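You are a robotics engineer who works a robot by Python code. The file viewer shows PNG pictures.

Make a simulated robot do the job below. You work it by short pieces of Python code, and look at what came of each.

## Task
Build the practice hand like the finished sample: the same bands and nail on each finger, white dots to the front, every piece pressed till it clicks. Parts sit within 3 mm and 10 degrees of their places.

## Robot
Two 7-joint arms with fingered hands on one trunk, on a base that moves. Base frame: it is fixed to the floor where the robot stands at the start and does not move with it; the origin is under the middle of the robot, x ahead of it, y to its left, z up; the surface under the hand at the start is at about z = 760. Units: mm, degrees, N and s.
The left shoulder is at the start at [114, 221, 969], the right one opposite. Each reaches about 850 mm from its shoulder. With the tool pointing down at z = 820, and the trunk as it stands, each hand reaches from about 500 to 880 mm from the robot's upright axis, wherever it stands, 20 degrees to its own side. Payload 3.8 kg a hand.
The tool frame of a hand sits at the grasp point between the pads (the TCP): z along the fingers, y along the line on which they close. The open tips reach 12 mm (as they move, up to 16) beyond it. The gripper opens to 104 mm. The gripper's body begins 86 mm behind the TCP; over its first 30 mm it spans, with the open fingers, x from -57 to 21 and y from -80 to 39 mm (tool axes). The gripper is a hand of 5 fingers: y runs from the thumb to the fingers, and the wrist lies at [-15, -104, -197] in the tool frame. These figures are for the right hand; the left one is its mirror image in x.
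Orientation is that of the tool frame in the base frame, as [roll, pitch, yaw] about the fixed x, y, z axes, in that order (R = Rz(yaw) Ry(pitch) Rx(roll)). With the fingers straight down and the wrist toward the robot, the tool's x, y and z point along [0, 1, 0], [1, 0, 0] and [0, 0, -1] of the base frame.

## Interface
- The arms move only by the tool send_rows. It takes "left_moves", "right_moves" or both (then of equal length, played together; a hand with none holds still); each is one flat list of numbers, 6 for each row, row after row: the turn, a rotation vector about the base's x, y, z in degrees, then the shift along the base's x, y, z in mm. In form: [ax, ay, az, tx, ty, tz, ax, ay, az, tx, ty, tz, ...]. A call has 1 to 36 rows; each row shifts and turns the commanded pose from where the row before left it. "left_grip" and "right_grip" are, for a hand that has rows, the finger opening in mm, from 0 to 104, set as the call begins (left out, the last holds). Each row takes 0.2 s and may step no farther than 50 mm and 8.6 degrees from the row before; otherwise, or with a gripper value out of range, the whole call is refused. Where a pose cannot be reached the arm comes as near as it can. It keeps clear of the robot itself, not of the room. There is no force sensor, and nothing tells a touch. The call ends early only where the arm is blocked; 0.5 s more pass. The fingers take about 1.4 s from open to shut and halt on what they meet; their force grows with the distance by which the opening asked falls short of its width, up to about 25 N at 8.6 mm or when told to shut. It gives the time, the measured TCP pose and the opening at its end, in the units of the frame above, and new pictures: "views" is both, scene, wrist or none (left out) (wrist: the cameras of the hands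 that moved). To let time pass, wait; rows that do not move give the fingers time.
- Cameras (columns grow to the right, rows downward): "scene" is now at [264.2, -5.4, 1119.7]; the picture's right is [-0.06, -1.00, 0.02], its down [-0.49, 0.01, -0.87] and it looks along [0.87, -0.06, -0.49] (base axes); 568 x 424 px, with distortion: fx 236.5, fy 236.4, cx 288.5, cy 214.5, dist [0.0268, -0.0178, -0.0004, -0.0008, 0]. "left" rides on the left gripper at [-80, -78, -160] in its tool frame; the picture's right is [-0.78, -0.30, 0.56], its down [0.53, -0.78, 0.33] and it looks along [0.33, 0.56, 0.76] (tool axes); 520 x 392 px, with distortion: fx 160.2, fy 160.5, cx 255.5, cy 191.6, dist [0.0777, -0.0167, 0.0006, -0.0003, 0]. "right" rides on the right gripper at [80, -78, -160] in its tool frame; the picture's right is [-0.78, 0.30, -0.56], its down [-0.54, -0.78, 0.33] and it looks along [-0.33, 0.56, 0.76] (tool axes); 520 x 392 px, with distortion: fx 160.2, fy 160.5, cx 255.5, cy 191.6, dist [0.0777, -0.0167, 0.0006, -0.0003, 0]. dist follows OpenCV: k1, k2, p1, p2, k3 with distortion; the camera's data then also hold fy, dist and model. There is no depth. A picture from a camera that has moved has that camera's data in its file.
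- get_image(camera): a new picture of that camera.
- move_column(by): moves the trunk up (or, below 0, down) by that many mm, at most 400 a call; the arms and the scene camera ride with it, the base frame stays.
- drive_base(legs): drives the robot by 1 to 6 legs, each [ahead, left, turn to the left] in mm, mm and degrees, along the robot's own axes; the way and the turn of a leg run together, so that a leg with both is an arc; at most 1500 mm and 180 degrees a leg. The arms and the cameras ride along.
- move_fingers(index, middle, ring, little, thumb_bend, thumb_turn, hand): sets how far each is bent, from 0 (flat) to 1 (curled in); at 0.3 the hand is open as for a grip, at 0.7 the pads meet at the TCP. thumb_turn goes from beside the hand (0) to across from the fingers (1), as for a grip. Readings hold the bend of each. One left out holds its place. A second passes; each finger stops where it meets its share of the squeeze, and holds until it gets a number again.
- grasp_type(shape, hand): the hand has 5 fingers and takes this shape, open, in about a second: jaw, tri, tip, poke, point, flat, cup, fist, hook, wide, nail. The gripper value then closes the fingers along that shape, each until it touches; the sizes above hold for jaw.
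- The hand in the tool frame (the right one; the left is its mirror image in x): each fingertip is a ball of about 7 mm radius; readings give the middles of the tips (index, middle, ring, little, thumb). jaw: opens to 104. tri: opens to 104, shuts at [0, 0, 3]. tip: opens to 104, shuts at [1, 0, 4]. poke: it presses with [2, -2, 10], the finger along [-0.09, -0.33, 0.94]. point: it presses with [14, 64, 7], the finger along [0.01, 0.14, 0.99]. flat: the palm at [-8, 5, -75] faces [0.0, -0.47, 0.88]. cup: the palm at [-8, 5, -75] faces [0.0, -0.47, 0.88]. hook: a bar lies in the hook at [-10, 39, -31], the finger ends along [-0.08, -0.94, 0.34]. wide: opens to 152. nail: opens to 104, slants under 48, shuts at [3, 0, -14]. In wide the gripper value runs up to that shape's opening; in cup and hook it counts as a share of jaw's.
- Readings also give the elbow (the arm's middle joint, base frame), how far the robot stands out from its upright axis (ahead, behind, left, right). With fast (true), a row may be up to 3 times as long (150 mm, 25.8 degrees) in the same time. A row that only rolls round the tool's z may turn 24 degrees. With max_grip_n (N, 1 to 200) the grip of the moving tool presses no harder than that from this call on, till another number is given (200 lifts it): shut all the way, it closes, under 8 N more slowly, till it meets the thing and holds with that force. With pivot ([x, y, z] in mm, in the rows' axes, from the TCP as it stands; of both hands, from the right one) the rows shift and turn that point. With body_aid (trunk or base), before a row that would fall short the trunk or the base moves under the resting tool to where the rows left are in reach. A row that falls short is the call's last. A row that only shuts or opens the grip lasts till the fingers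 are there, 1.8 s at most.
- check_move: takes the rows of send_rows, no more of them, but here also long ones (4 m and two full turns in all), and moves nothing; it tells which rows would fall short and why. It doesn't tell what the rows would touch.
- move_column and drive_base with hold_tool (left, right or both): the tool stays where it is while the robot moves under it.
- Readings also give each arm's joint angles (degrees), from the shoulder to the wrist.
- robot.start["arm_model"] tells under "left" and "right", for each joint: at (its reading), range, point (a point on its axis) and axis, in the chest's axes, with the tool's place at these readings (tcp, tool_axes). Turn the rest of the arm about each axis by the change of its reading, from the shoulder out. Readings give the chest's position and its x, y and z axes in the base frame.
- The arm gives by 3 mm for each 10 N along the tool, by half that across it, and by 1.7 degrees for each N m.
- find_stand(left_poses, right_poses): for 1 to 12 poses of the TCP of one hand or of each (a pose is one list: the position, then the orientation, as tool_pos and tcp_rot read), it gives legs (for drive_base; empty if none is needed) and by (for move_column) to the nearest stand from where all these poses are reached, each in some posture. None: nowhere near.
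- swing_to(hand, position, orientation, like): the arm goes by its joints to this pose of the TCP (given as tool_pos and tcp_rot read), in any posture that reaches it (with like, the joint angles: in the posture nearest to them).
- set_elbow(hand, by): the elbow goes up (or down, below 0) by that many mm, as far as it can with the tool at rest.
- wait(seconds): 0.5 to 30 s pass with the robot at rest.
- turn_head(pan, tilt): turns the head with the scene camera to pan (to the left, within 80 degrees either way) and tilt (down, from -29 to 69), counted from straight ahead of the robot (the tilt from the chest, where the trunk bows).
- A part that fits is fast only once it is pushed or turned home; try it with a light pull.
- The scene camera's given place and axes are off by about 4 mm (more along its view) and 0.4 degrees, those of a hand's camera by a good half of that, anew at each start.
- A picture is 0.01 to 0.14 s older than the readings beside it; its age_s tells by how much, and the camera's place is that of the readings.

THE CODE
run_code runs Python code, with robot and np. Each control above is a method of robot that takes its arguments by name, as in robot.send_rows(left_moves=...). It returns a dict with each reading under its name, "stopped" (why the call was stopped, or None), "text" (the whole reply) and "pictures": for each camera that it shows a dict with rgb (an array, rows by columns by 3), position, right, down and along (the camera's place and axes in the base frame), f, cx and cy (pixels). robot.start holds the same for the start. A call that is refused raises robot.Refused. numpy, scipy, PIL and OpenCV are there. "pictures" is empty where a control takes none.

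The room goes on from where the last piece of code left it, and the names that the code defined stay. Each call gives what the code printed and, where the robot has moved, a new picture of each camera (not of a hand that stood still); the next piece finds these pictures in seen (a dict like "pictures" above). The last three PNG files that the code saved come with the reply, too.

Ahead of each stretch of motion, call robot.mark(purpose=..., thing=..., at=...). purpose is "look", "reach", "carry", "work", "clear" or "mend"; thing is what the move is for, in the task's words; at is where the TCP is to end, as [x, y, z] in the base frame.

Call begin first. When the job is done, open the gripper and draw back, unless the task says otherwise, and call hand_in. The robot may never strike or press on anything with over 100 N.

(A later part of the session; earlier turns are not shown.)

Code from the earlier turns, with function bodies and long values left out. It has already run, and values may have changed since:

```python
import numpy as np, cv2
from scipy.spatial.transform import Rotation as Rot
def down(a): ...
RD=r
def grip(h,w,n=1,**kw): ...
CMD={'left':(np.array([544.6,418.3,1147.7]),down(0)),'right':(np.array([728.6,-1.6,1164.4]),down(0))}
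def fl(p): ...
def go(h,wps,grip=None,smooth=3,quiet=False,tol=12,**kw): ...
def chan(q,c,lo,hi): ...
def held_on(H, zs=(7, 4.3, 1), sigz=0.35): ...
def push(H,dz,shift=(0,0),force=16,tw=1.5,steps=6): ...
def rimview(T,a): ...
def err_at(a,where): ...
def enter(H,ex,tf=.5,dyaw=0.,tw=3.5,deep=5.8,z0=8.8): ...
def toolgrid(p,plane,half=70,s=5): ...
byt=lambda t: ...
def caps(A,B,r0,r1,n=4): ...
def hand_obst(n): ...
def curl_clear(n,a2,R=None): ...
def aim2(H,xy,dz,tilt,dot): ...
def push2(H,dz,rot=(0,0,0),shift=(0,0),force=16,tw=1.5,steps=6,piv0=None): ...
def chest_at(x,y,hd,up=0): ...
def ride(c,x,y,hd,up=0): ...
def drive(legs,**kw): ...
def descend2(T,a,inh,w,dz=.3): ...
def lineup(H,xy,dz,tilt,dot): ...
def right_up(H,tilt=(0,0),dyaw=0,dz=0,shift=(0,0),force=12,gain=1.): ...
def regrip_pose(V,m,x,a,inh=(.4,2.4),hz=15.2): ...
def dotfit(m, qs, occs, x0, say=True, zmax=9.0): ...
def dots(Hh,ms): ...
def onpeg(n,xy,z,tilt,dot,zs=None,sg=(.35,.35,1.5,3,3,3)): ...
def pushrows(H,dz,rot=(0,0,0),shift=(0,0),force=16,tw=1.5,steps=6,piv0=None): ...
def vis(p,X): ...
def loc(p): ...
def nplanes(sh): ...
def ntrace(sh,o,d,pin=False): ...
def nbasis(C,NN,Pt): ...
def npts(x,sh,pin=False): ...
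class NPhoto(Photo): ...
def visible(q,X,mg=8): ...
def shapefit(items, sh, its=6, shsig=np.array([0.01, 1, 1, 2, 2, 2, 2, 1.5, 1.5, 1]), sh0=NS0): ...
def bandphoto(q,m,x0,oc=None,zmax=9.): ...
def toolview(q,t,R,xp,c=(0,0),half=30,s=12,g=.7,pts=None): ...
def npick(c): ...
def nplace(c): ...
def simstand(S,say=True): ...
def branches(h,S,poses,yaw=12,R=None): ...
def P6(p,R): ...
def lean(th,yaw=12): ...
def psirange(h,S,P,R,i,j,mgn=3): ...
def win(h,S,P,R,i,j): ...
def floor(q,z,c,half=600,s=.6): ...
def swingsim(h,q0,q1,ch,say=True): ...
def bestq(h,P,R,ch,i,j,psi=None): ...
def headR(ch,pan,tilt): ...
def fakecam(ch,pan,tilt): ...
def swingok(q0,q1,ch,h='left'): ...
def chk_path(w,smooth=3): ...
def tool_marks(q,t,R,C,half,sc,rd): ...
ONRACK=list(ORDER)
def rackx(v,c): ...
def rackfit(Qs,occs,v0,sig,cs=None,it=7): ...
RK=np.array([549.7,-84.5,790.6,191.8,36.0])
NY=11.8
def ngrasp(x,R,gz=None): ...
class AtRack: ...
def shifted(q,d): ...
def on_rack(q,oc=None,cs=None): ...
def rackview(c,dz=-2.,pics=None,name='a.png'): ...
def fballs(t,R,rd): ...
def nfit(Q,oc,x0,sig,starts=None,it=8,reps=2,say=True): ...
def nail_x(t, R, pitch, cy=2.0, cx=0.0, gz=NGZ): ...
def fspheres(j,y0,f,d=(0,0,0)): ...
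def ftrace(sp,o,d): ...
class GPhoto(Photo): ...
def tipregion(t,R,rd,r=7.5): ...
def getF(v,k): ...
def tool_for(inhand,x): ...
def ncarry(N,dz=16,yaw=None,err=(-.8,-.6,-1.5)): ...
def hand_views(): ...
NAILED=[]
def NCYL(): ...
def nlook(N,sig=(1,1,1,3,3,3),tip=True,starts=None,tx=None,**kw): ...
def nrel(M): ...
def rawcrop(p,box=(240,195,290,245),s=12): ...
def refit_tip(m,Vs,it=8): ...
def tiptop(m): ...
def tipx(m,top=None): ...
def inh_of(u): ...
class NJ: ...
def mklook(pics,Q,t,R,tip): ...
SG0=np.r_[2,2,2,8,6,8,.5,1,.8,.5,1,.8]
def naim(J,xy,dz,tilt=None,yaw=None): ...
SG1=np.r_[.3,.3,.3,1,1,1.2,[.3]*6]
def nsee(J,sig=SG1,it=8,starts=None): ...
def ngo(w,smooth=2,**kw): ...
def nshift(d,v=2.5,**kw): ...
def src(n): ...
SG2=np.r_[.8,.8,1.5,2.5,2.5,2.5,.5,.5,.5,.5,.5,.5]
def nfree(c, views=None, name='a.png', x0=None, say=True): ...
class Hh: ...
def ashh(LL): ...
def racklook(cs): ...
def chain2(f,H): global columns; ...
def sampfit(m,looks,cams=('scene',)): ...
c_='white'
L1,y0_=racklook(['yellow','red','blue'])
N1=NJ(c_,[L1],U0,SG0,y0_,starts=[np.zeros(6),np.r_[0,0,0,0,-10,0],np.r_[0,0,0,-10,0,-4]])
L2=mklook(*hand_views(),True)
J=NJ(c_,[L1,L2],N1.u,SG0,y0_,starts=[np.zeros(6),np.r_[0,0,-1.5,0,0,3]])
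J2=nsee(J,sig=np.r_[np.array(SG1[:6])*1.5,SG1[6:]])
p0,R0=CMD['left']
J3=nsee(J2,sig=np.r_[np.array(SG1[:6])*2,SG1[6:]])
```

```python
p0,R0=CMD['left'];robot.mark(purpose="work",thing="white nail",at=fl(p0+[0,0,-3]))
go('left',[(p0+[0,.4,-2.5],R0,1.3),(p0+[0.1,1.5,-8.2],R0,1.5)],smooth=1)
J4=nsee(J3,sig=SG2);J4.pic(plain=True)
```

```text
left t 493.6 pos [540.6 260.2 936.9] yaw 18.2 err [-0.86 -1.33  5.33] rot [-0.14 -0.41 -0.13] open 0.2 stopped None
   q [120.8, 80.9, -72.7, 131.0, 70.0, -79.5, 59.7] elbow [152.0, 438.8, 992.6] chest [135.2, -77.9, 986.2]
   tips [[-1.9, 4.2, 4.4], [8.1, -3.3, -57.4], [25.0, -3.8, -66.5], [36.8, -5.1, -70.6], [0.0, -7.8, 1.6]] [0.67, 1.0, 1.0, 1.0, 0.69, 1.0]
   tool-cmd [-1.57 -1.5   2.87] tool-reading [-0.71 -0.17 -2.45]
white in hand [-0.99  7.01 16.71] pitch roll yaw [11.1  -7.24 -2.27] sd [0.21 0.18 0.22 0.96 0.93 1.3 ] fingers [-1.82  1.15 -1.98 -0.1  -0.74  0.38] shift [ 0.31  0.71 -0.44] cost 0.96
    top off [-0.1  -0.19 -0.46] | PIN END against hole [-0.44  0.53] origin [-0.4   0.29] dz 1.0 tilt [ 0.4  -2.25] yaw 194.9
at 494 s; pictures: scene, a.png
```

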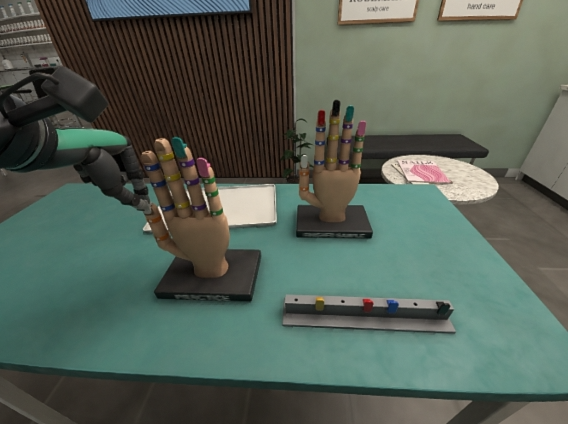

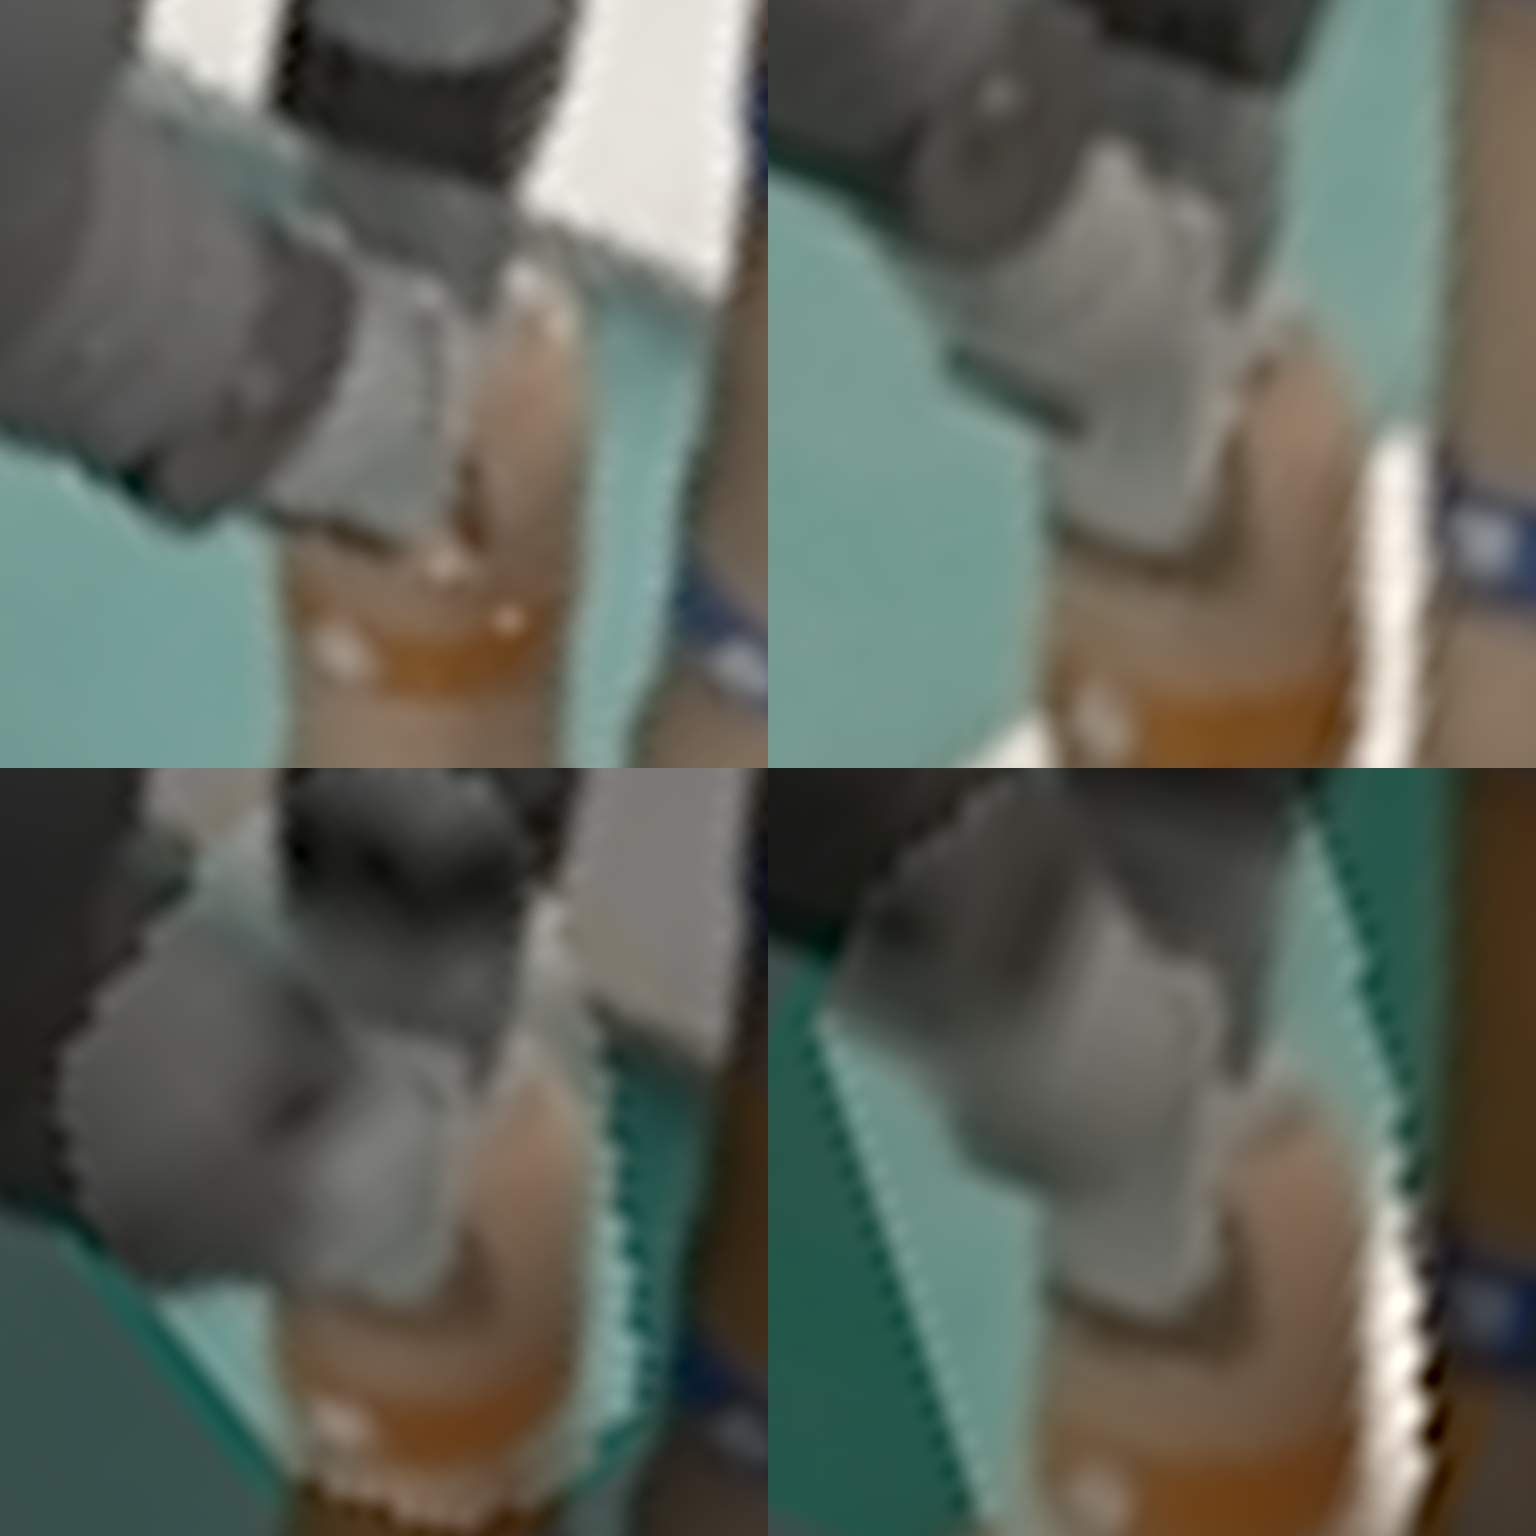

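```python
p0,R0=CMD['left']
go('left',[(p0+[0.4,.2,-1.2],R0,1.2),(p0+[0.4,.2,-1.25],R0,.05),(p0+[-.4,-1.0,7.6],R0,2.3)],smooth=1)
J5=nsee(J4,sig=SG2);J5.pic(plain=True)
```

```text
left t 495.0 pos [540.8 260.1 938.2] yaw 18.0 err [-0.26 -0.43 -0.97] rot [-0.19  0.09 -0.27] open 0.2 stopped None
   q [121.0, 80.4, -72.2, 130.5, 70.7, -80.4, 59.5] elbow [158.3, 439.7, 991.7] chest [137.6, -76.3, 986.4]
   tips [[-0.7, 5.4, 5.0], [8.1, -3.3, -57.4], [25.0, -3.8, -66.5], [36.8, -5.1, -70.6], [0.0, -7.8, 1.6]] [0.67, 1.0, 1.0, 1.0, 0.69, 1.0]
   tool-cmd [-0.59 -0.22 -4.13] tool-reading [-0.33  0.22 -3.16]
white in hand [-1.04  6.51 17.54] pitch roll yaw [11.34 -5.96 -2.48] sd [0.2  0.17 0.24 0.71 0.77 1.15] fingers [-1.94  0.65 -2.17 -0.01 -0.18  0.89] shift [ 0.37  0.66 -0.38] cost 0.89
    top off [ 0.21  0.1  -1.14] | PIN END against hole [-0.66  0.12] origin [-0.57  0.03] dz 1.2 tilt [ 0.85 -0.9 ] yaw 194.6
at 495 s; pictures: scene, a.png
```

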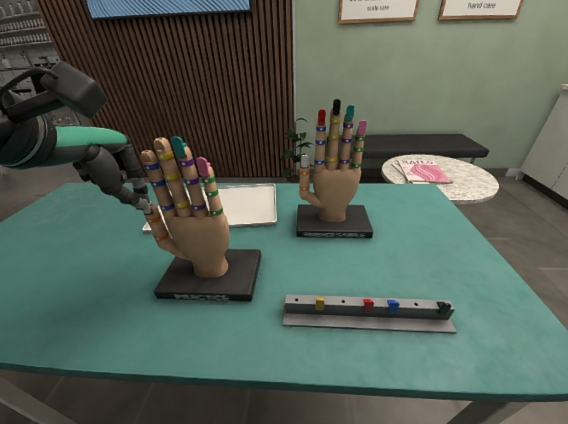

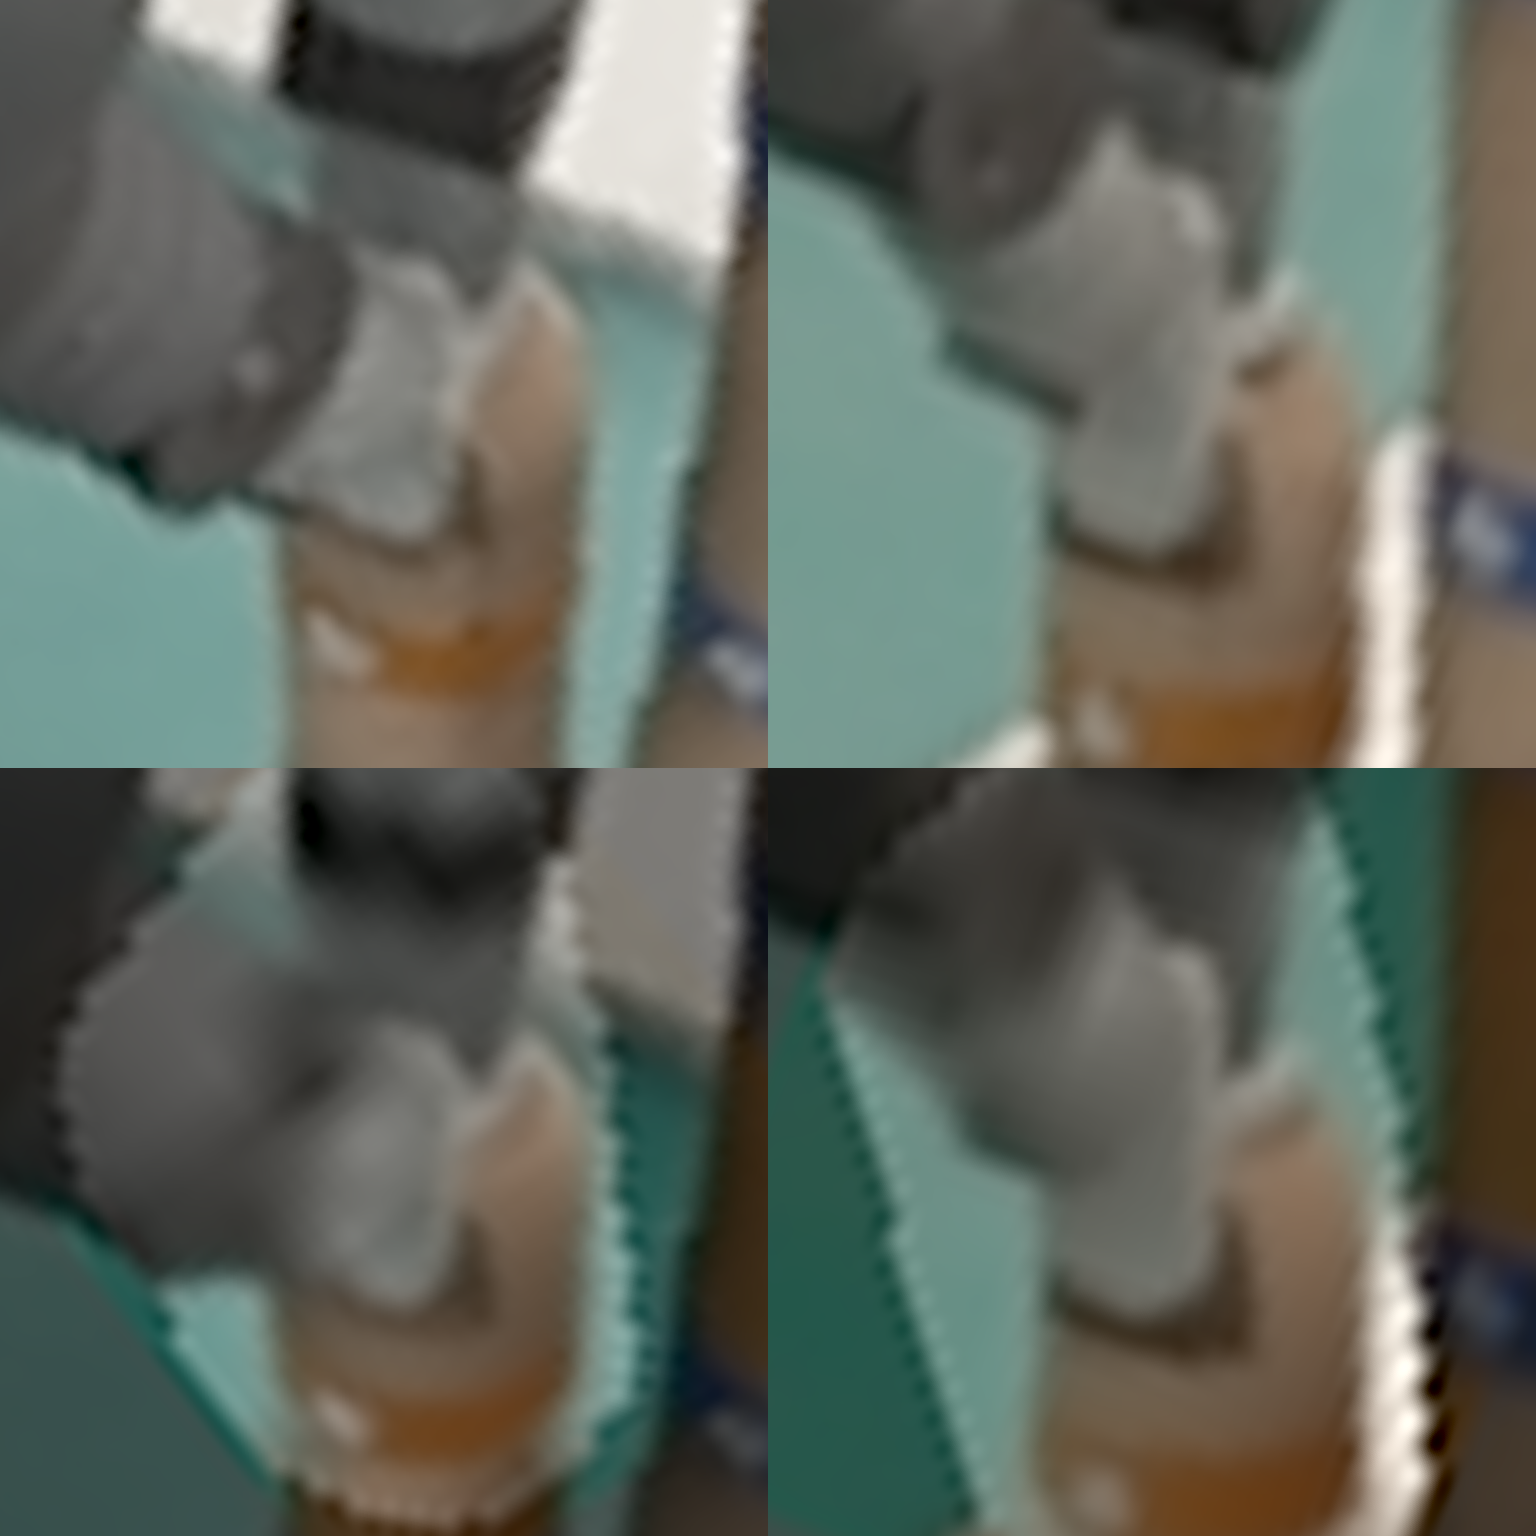

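```python
p0,R0=CMD['left']
robot.mark(purpose="clear",thing="white nail",at=fl(p0+[-22,4,36]))
grip('left',14)
go('left',[(p0+[-1,1,15],R0,7),(p0+[-8,4,30],R0,13),(p0+[-22,4,36],R0,15)],smooth=2)
NAILED.append('white');VW=hand_views();v_,x_=nfree('white',VW)
hh=Hh();hh.pics,hh.Q,hh.t,hh.R=VW;hh.h='left';hh.n='g3'
for f_ in 'obypg': chain2(f_,hh)
```

```text
left t 496.5 pos [540.7 260.8 939.8] yaw 18.0 err [-0.36  0.27  0.63] rot [-0.13 -0.1  -0.26] open 13.7 stopped None
   q [121.1, 80.4, -72.1, 130.6, 70.7, -80.4, 59.5] elbow [155.8, 439.0, 992.7] chest [137.2, -76.5, 986.7]
   tips [[-0.9, 13.4, 5.2], [8.3, -4.3, -51.8], [24.8, -5.9, -57.8], [36.1, -7.8, -63.8], [0.7, -14.8, 2.9]] [0.63, 0.96, 0.97, 0.97, 0.65, 1.0]
left t 498.2 pos [519.3 263.5 974.1] yaw 18.0 err [ 0.24 -1.03 -1.07] rot [-0.13 -0.1  -0.26] open 13.6 stopped None
   q [124.2, 81.3, -67.6, 130.3, 76.4, -85.2, 57.1] elbow [149.6, 437.4, 999.1] chest [137.2, -76.5, 986.7]
   tips [[-0.9, 13.4, 5.2], [9.1, -3.5, -47.3], [24.9, -6.5, -54.5], [36.4, -8.7, -61.5], [0.7, -14.8, 2.9]] [0.64, 0.93, 0.95, 0.96, 0.65, 1.0]
   tool-cmd [-0.92 -1.47 -2.92] tool-reading [-1.16 -0.43 -1.84]
white origin against the top [-0.9   0.02  1.67] tilt [-0.4  -0.57] yaw 194.8 sd [0.14 0.17 0.19 0.33 0.6  0.65] top off [-0.61 -0.23 -0.96] cost 0.72
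    o1 foot [-0.18 -0.58 -0.08] tilt [-0.29 -0.02] dot 191.4 top [-0.37 -0.59 -0.08] cost 0.71
    o3 foot [-0.99 -0.98 -0.75] tilt [2.27 1.12] dot 196.1 top [ 0.14 -0.42 -0.77] cost 0.72
    b1 foot [-0.08 -0.54 -0.19] tilt [-0.96 -0.18] dot 186.8 top [-0.75 -0.67 -0.2 ] cost 0.63
    b2 foot [ 0.02 -0.44  0.  ] tilt [-0.92 -0.35] dot 192.8 top [-0.37 -0.59  0.  ] cost 0.69
    b3 foot [ 0.25  0.01 -0.3 ] tilt [ 0.47 -0.06] dot 191.8 top [ 0.44 -0.02 -0.3 ] cost 0.75
    y1 foot [-0.82 -0.35  0.37] tilt [0.18 0.75] dot 197.4 top [-0.68  0.24  0.37] cost 0.72
    y2 foot [ 0.28  0.66 -0.18] tilt [0.06 0.78] dot 189.1 top [ 0.31  1.06 -0.18] cost 0.61
    y3 foot [0.65 1.11 0.05] tilt [1.5 0.7] dot 186.1 top [1.34 1.43 0.04] cost 0.99
    p1 foot [-0.63 -0.19 -0.06] tilt [ 0.51 -0.03] dot 189.1 top [-0.25 -0.22 -0.06] cost 0.81
    p2 foot [ 0.41  0.04 -0.32] tilt [ 1.61 -0.  ] dot 187.4 top [ 1.17  0.03 -0.33] cost 0.70
    p3 foot [ 0.45 -0.04 -0.43] tilt [3.17 1.25] dot 192.8 top [ 1.83  0.5  -0.48] cost 0.95
    g1 foot [-0.39 -0.18 -0.06] tilt [-0.68 -0.34] dot 192.9 top [-0.79 -0.37 -0.06] cost 0.79
    g2 foot [-0.94 -0.65 -0.06] tilt [-2.15 -0.16] dot 192.8 top [-1.73 -0.71 -0.08] cost 0.97
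    g3 foot [-1.8  -0.85  0.06] tilt [ 1.   -2.33] dot 194.3 top [-1.41 -1.77  0.04] cost 0.92
at 498 s; pictures: scene, left, a.png
```

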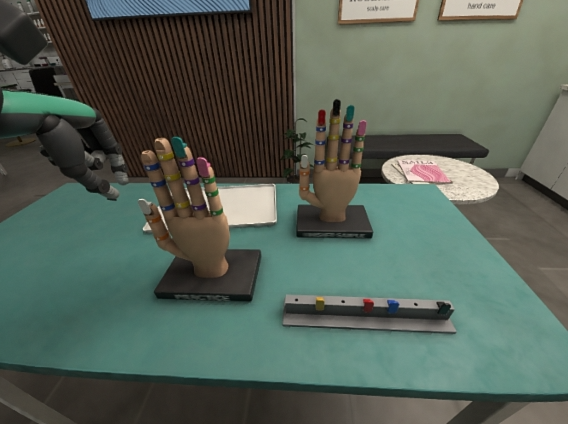

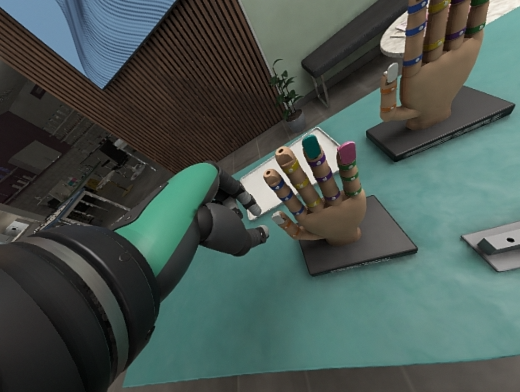

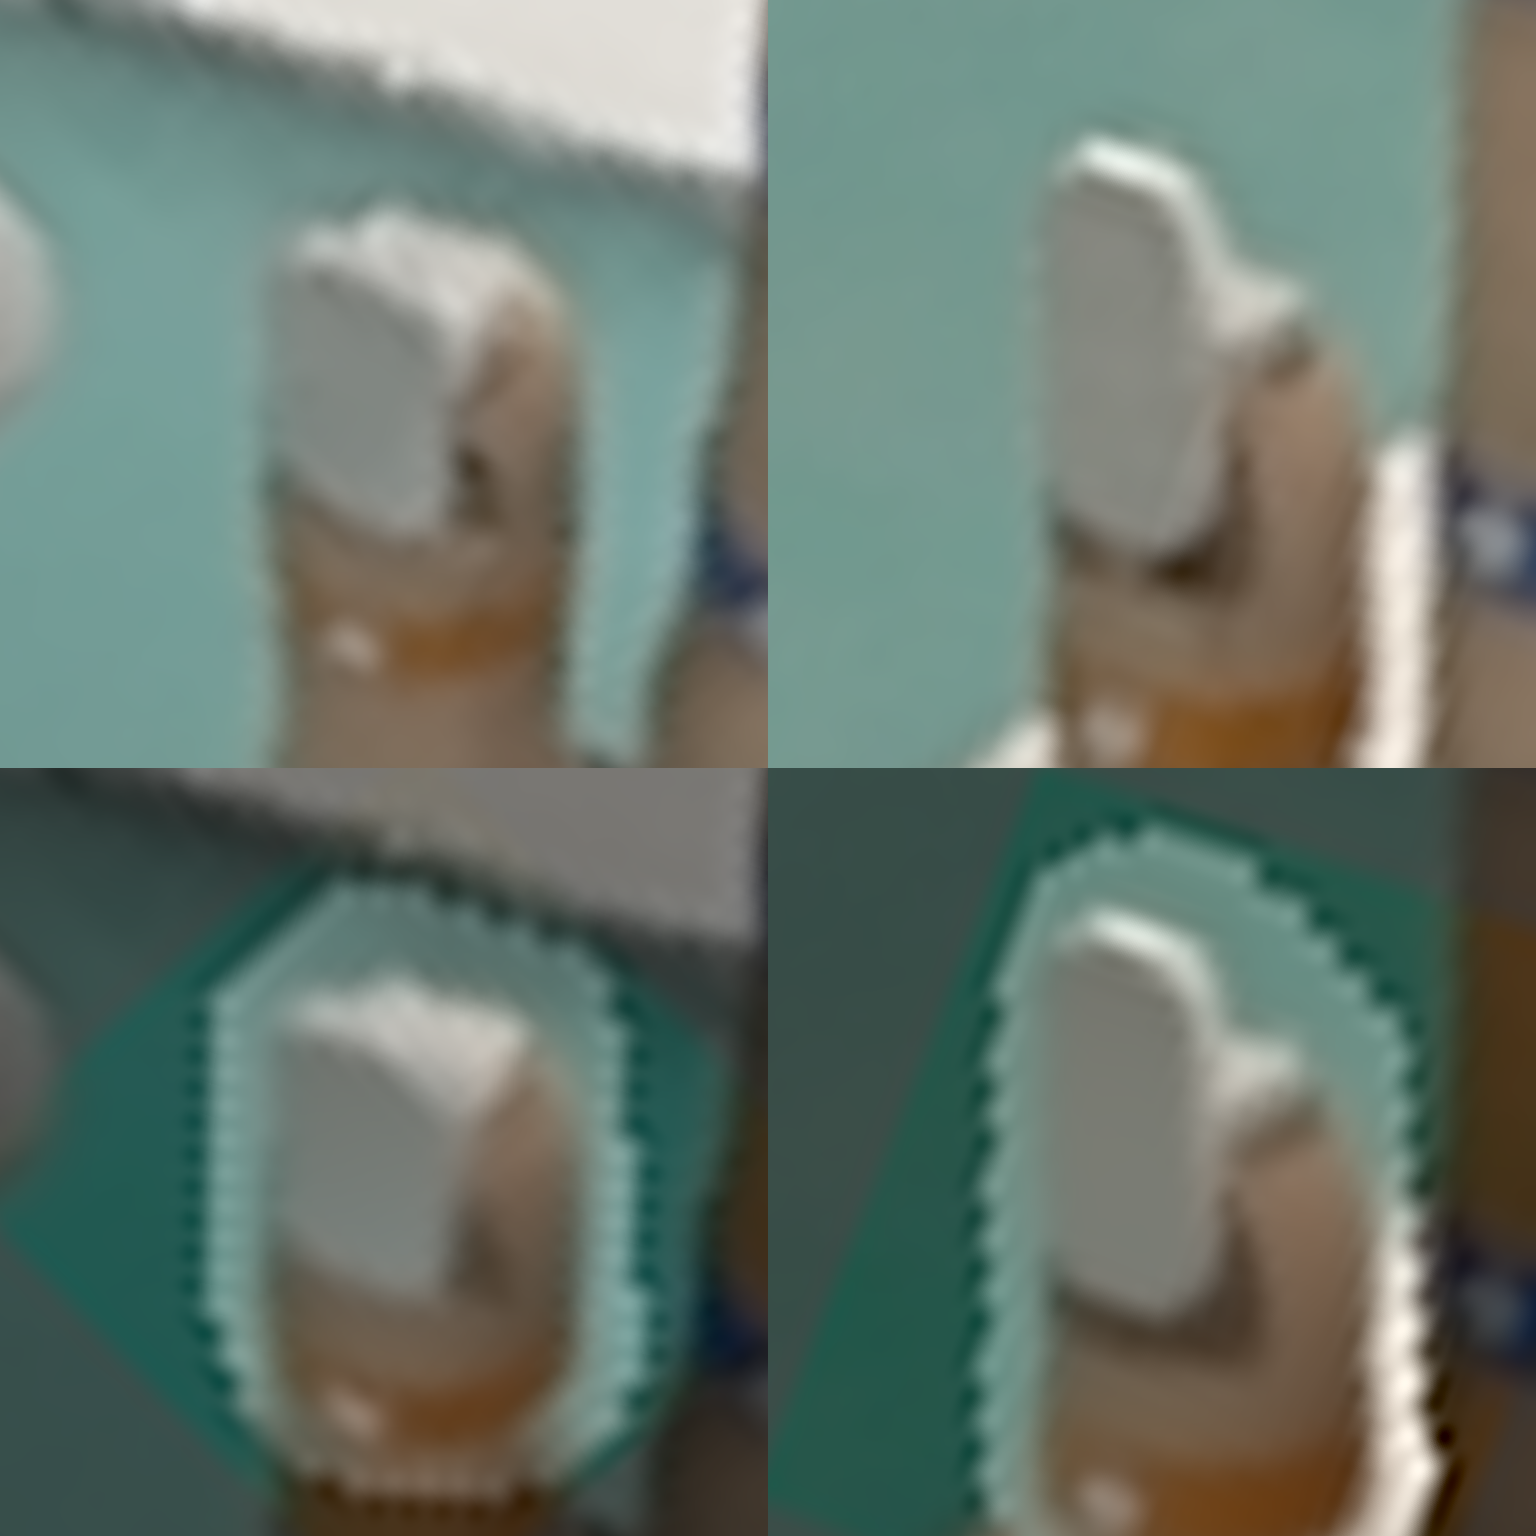

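```python
c_='red';RW=down(NY);g_=ngrasp(rackx(RK,c_),RW)+[1.0,1.6,1.3];print(g_)
robot.mark(purpose="reach",thing="red nail",at=fl(g_))
R0=CMD['left'][1];Rm=lambda f:Rot.from_matrix([R0,RW]).mean([1-f,f]).as_matrix()
ngo([(np.array([472,245,980]),Rm(.1),40),(np.array([475,85,945]),Rm(.7),48),(g_+[-8,14,70],RW,48),(g_+[0,0,18],RW,18)],smooth=3)
RV1=rackview(c_)
```

```text
[542.12 -85.1  809.2 ]
14 rows: every row is in reach | model: arm clearance 82, ik err 0.2, lowest elbow 999, margin 4, max step 10, q end [121.  14. -89. 114.  64. -97. 100.] elbow [ 410.  237. 1023.]
left t 501.3 pos [541.7 -85.8 827.2] yaw 12.0 err [-0.42 -0.7   0.  ] rot [ 0.04 -0.2   0.2 ] open 13.6 stopped None
   q [121.8, 13.5, -89.4, 114.1, 64.0, -96.4, 100.8] elbow [408.6, 235.8, 1024.4] chest [136.4, -77.0, 987.3]
   tips [[-0.9, 13.4, 5.2], [9.1, -3.5, -47.3], [24.9, -6.5, -54.5], [36.4, -8.7, -61.5], [0.7, -14.8, 2.9]] [0.64, 0.93, 0.95, 0.96, 0.65, 1.0]
    scene rack seen off by [-0.97 -0.04  4.13] [0.62 0.21 0.91] 1 0.25
   red way to the grasp (tool axes) [-0.81  1.2  18.31] sd [0.12 0.16] cost 0.90 tool-reading [-1.99 -0.34 -1.  ]
at 501 s; pictures: scene, left, a.png
```

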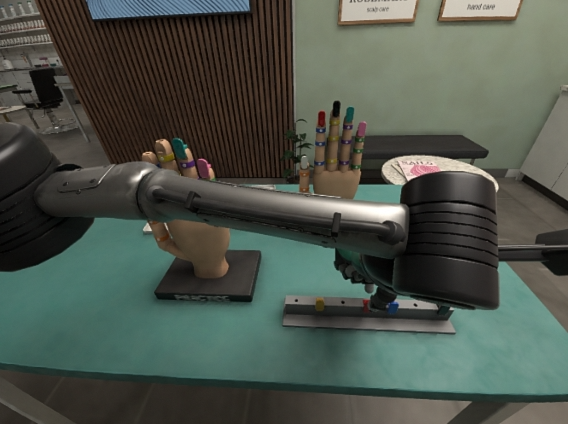

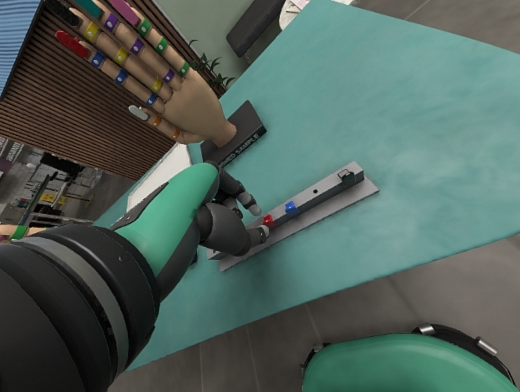

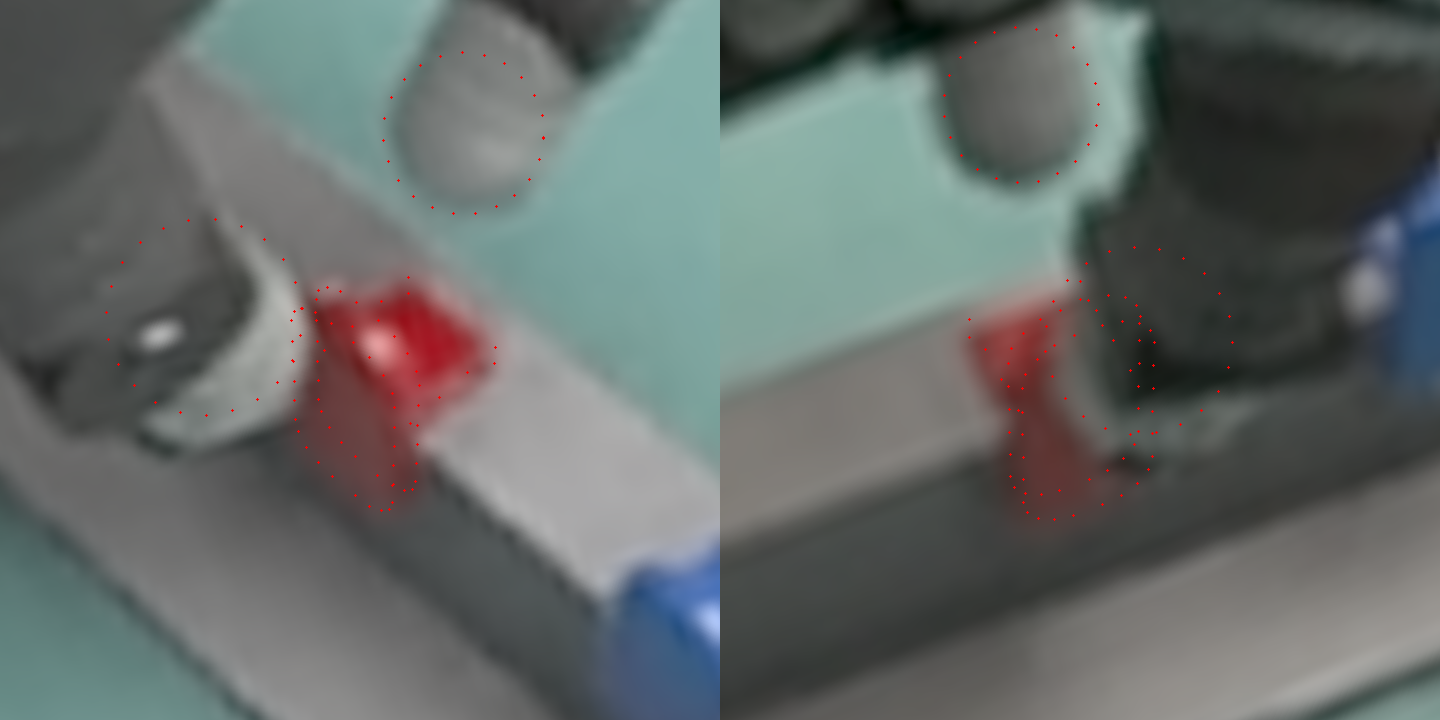

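```python
p0,R0=CMD['left'];d_=R0@(RV1['e']+[1.3,-.5,0]);print(d_)
go('left',[(p0+[d_[0],d_[1],-8],R0,8),(p0+d_,R0,5)],smooth=2)
RV2=rackview(c_)
```

```text
[  0.59   0.62 -18.31]
left t 502.6 pos [541.9 -86.3 808.5] yaw 12.1 err [-0.81 -1.82 -0.39] rot [-0.14  0.17  0.3 ] open 13.7 stopped None
   q [120.0, 13.5, -91.0, 114.1, 62.1, -95.3, 101.4] elbow [409.5, 237.7, 1017.6] chest [136.5, -76.9, 987.2]
   tips [[-0.9, 13.4, 5.2], [9.1, -3.5, -47.3], [24.9, -6.5, -54.5], [36.4, -8.7, -61.5], [0.7, -14.8, 2.9]] [0.64, 0.93, 0.95, 0.96, 0.65, 1.0]
    scene rack seen off by [-1.37 -0.09  4.01] [0.52 0.2  0.8 ] 1 0.25
   red way to the grasp (tool axes) [-1.05 -0.14 -0.4 ] sd [0.12 0.19] cost 0.79 tool-reading [-0.86  0.65 -1.  ]
at 503 s; pictures: scene, left, a.png
```

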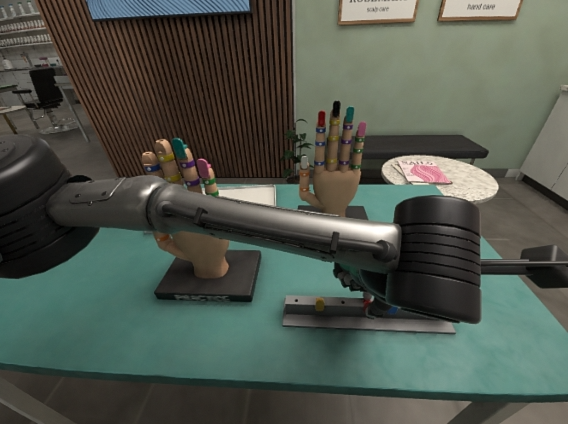

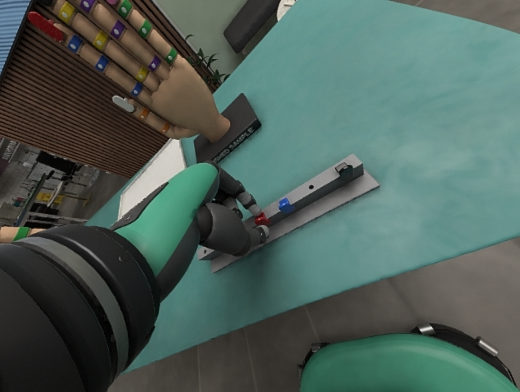

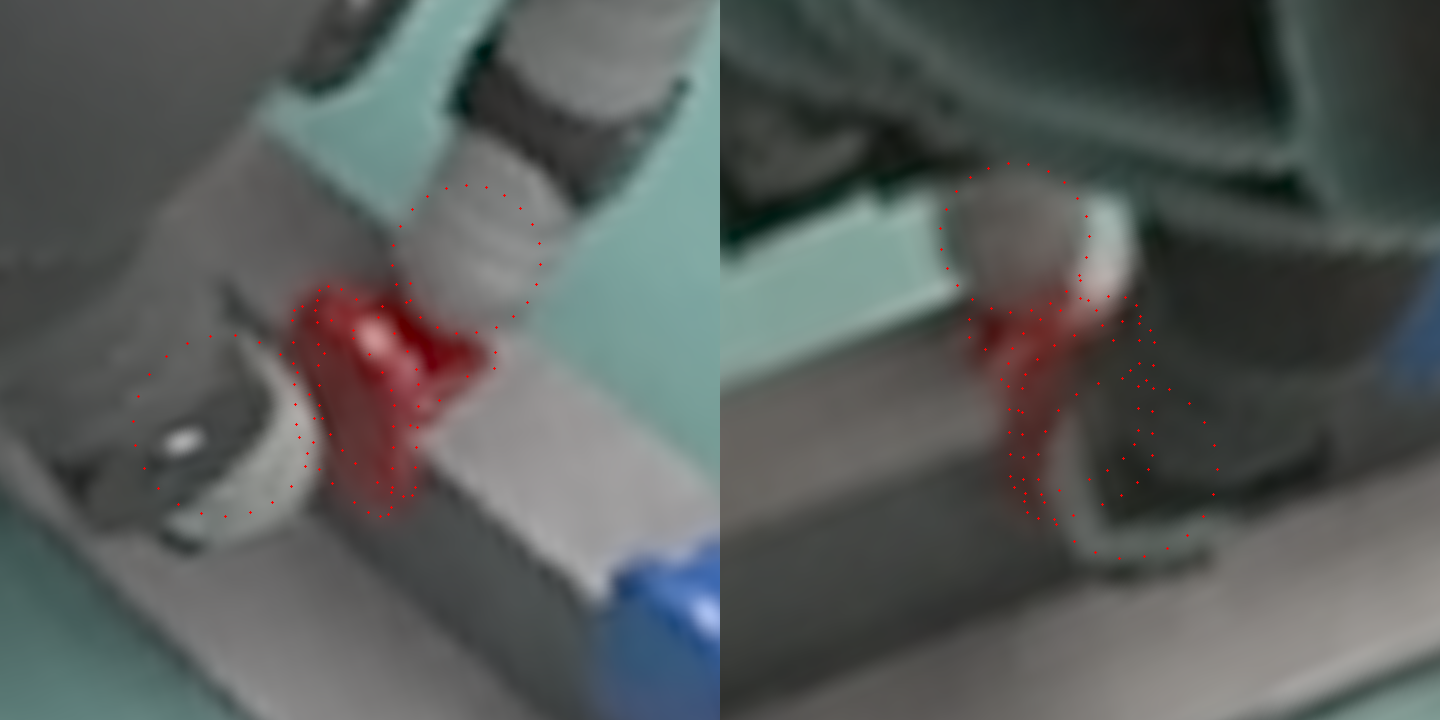

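```python
grip('left',0,max_grip_n=8);assert RD['left_opening']<5
robot.mark(purpose="carry",thing="red nail",at=fl(tiptop('b3')+[-11,-2,17]))
p0,R0=CMD['left']
go('left',[(p0+[0,0,1],R0,.5),(p0+[0,0,9],R0,3),(p0+[0,0,39],R0,12)],smooth=2)
ONRACK.remove('red')
L1,y0_=racklook(['yellow','blue'])
U0=np.r_[-.7,7.,18,13,0,1,-1.5,0,-1,0,1.,-.5]
N1=NJ(c_,[L1],U0,SG0,y0_,starts=[np.zeros(6),np.r_[0,0,1.5,-8,0,-4]]);N1.pic(plain=True)
```

```text
left t 503.9 pos [542.4 -85.6 809.4] yaw 11.9 err [-0.31 -1.12  0.51] rot [-0.1  -0.02  0.1 ] open 1.1 stopped None
   q [120.1, 13.5, -91.0, 114.1, 62.0, -95.3, 101.4] elbow [410.7, 234.6, 1019.2] chest [136.5, -77.0, 987.2]
   tips [[-0.8, 9.8, 5.0], [8.8, -3.3, -52.1], [25.5, -7.0, -59.9], [35.5, -7.4, -65.9], [-0.8, -7.3, 3.4]] [0.65, 0.96, 0.98, 0.99, 0.69, 1.0]
left t 506.0 pos [542.2 -85.3 847.6] yaw 12.0 err [-0.51 -0.82 -0.29] rot [-0.12  0.08  0.2 ] open 1.2 stopped None
   q [124.1, 13.5, -87.1, 112.9, 67.2, -97.3, 99.0] elbow [406.1, 236.5, 1035.2] chest [136.1, -77.8, 985.0]
   tips [[-1.6, 8.8, 5.3], [8.9, -2.5, -57.5], [24.7, -4.5, -64.5], [37.0, -5.2, -71.6], [-1.1, -5.4, 2.2]] [0.66, 1.0, 1.0, 1.0, 0.72, 1.0]
    scene rack seen off by [ 0.65 -0.03  1.32] [0.24 0.1  0.34] 2 0.55
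   tool-reading [0.45 0.1  0.57]
       [-0.46  8.39 17.52 14.65 -0.24  7.1 ] 1063
       [-0.56  8.27 17.2  13.42  1.67  6.2 ] 1082
red in hand [-0.46  8.39 17.52] pitch roll yaw [14.65 -0.24  7.1 ] sd [0.13 0.12 0.18 0.52 0.5  0.79] fingers [-1.33 -0.02 -1.01 -0.1   1.35 -0.29] shift [-0.66 -0.11  1.02] cost 0.95
at 506 s; pictures: scene, left, a.png
```

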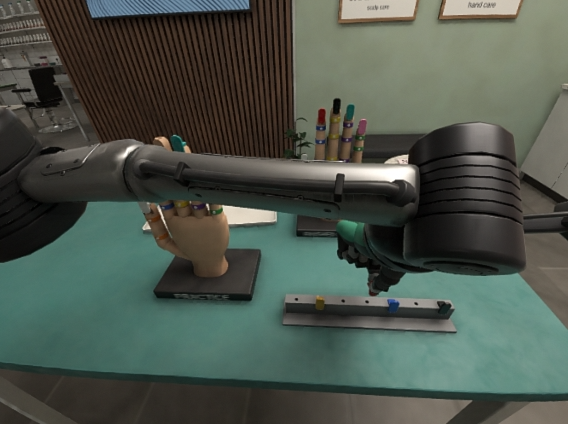

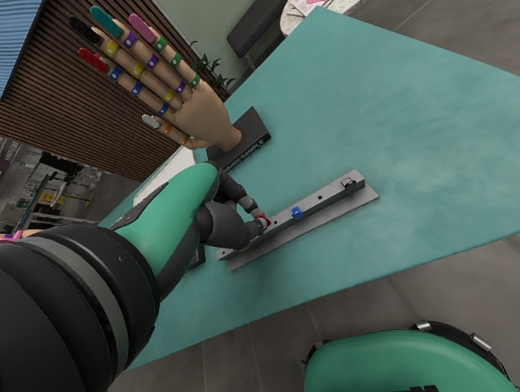

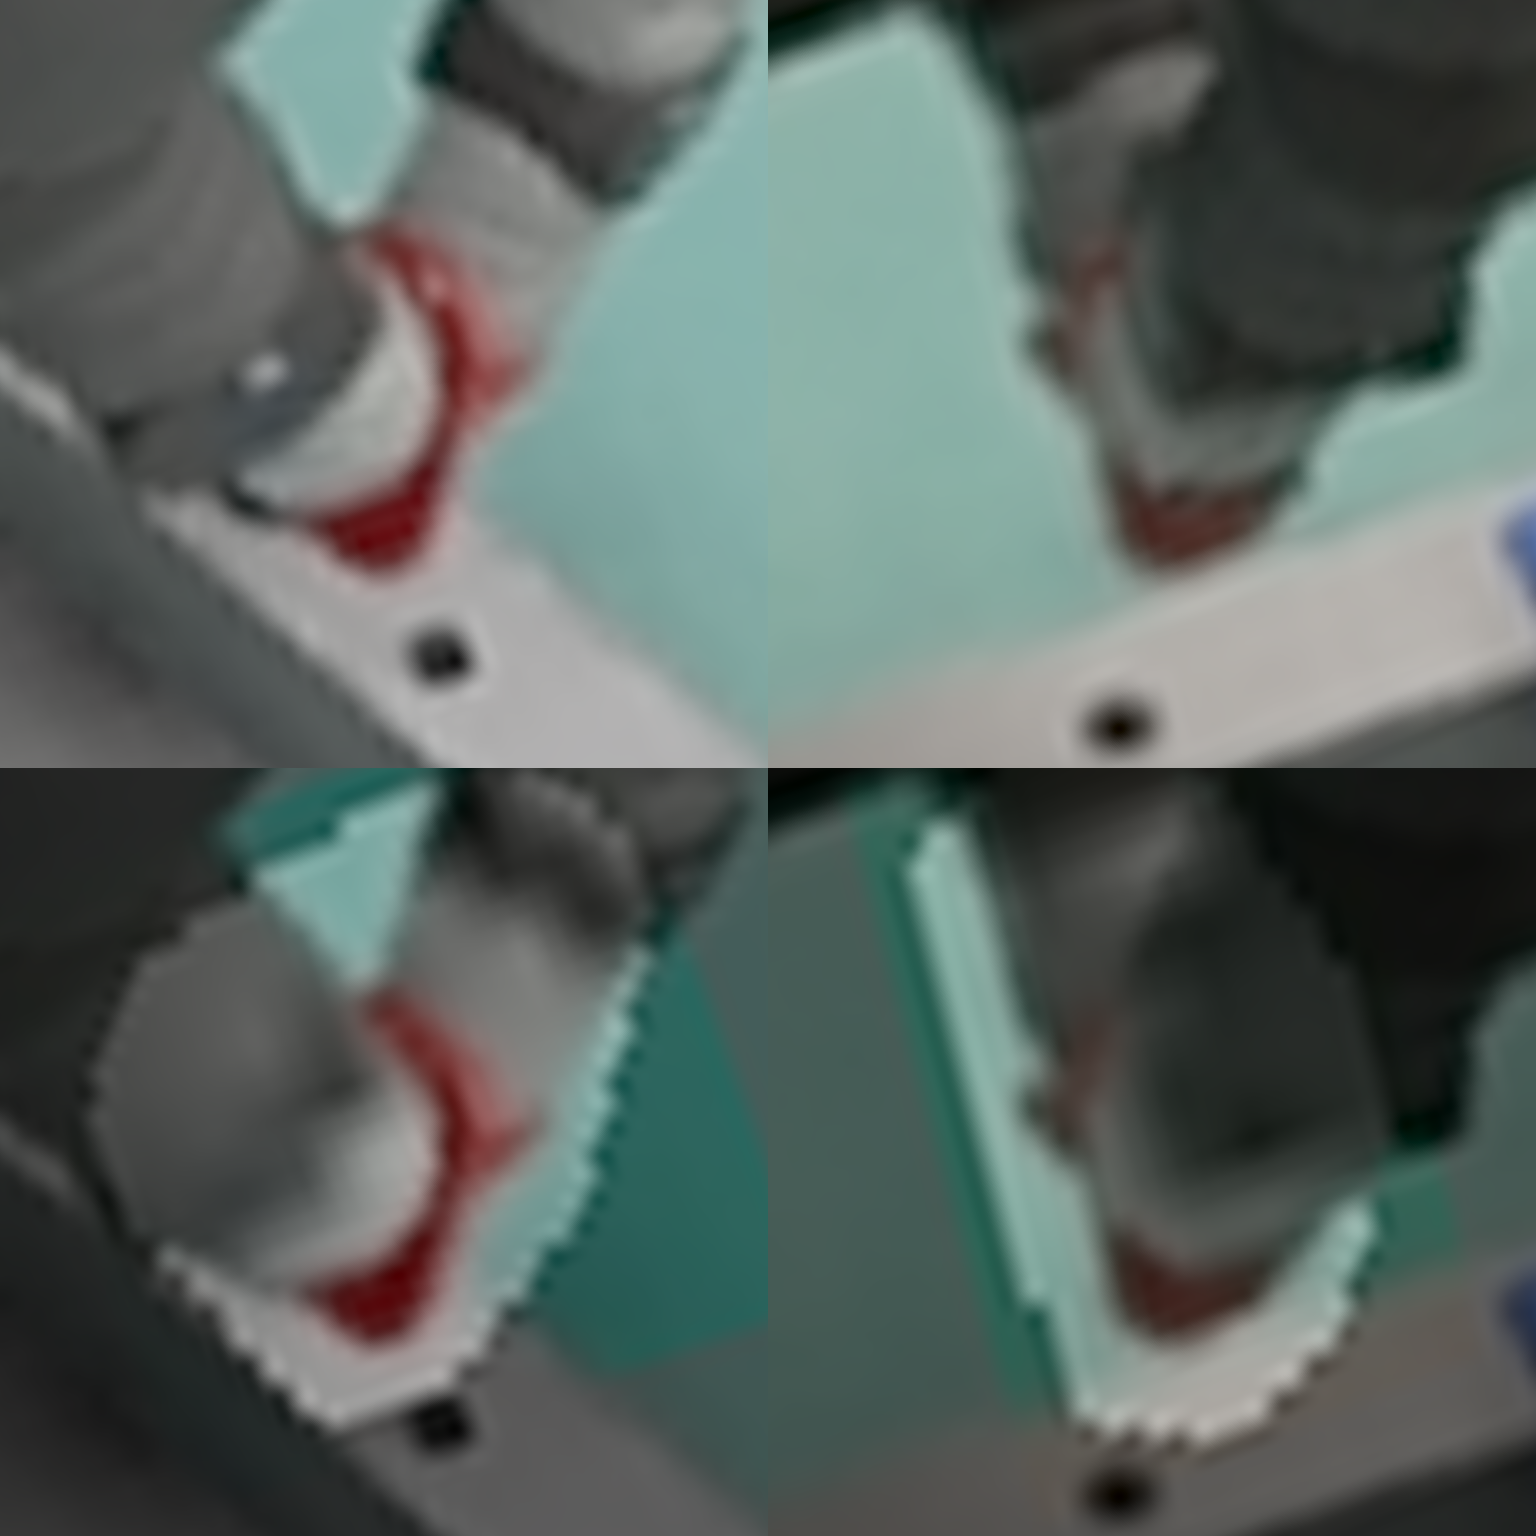

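```python
ncarry(N1,18,192,err=(-.4,-.7,-2.6))
L2=mklook(*hand_views(),True)
J=NJ(c_,[L1,L2],N1.u,SG0,y0_,starts=[np.zeros(6),np.r_[0,0,1,0,0,-3]]);J.pic(plain=True)
```

```text
16 rows: every row is in reach | model: arm clearance 88, ik err 0.3, lowest elbow 1020, margin 14, max step 6, q end [129.  70. -65. 121.  80. -86.  45.] elbow [ 199.  428. 1020.]
left t 509.7 pos [ 544.6  230.7 1037.7] yaw 5.3 err [-0.2  -0.71 -0.69] rot [-0.06  0.04  0.3 ] open 1.1 stopped None
   q [128.2, 70.2, -64.0, 121.5, 79.5, -86.9, 45.8] elbow [201.0, 431.1, 1021.7] chest [135.5, -77.1, 986.5]
   tips [[-1.6, 8.0, 4.3], [8.9, -2.5, -57.5], [25.5, -4.0, -65.6], [37.0, -5.2, -71.6], [-1.1, -5.4, 2.2]] [0.68, 1.0, 1.0, 1.0, 0.71, 1.0]
   tool-cmd [-1.44 -1.37 -3.14] tool-reading [-1.25 -0.66 -2.46]
       [-0.96  8.57 17.92 15.32  0.86  2.17] 3375
       [-0.88  8.67 18.17 15.48  1.02  2.13] 3382
red in hand [-0.96  8.57 17.92] pitch roll yaw [15.32  0.86  2.17] sd [0.09 0.07 0.11 0.36 0.38 0.52] fingers [-1.31 -0.19 -1.08 -0.04  1.08 -0.72] shift [-0.05  0.42 -0.07] cost 0.98
    top off [ 0.48 -0.14 -0.3 ] | PIN END against hole [-1.3  -1.07] origin [-1.23 -0.94] dz 17.4 tilt [0.67 1.23] yaw 187.4
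at 510 s; pictures: scene, left, a.png
```

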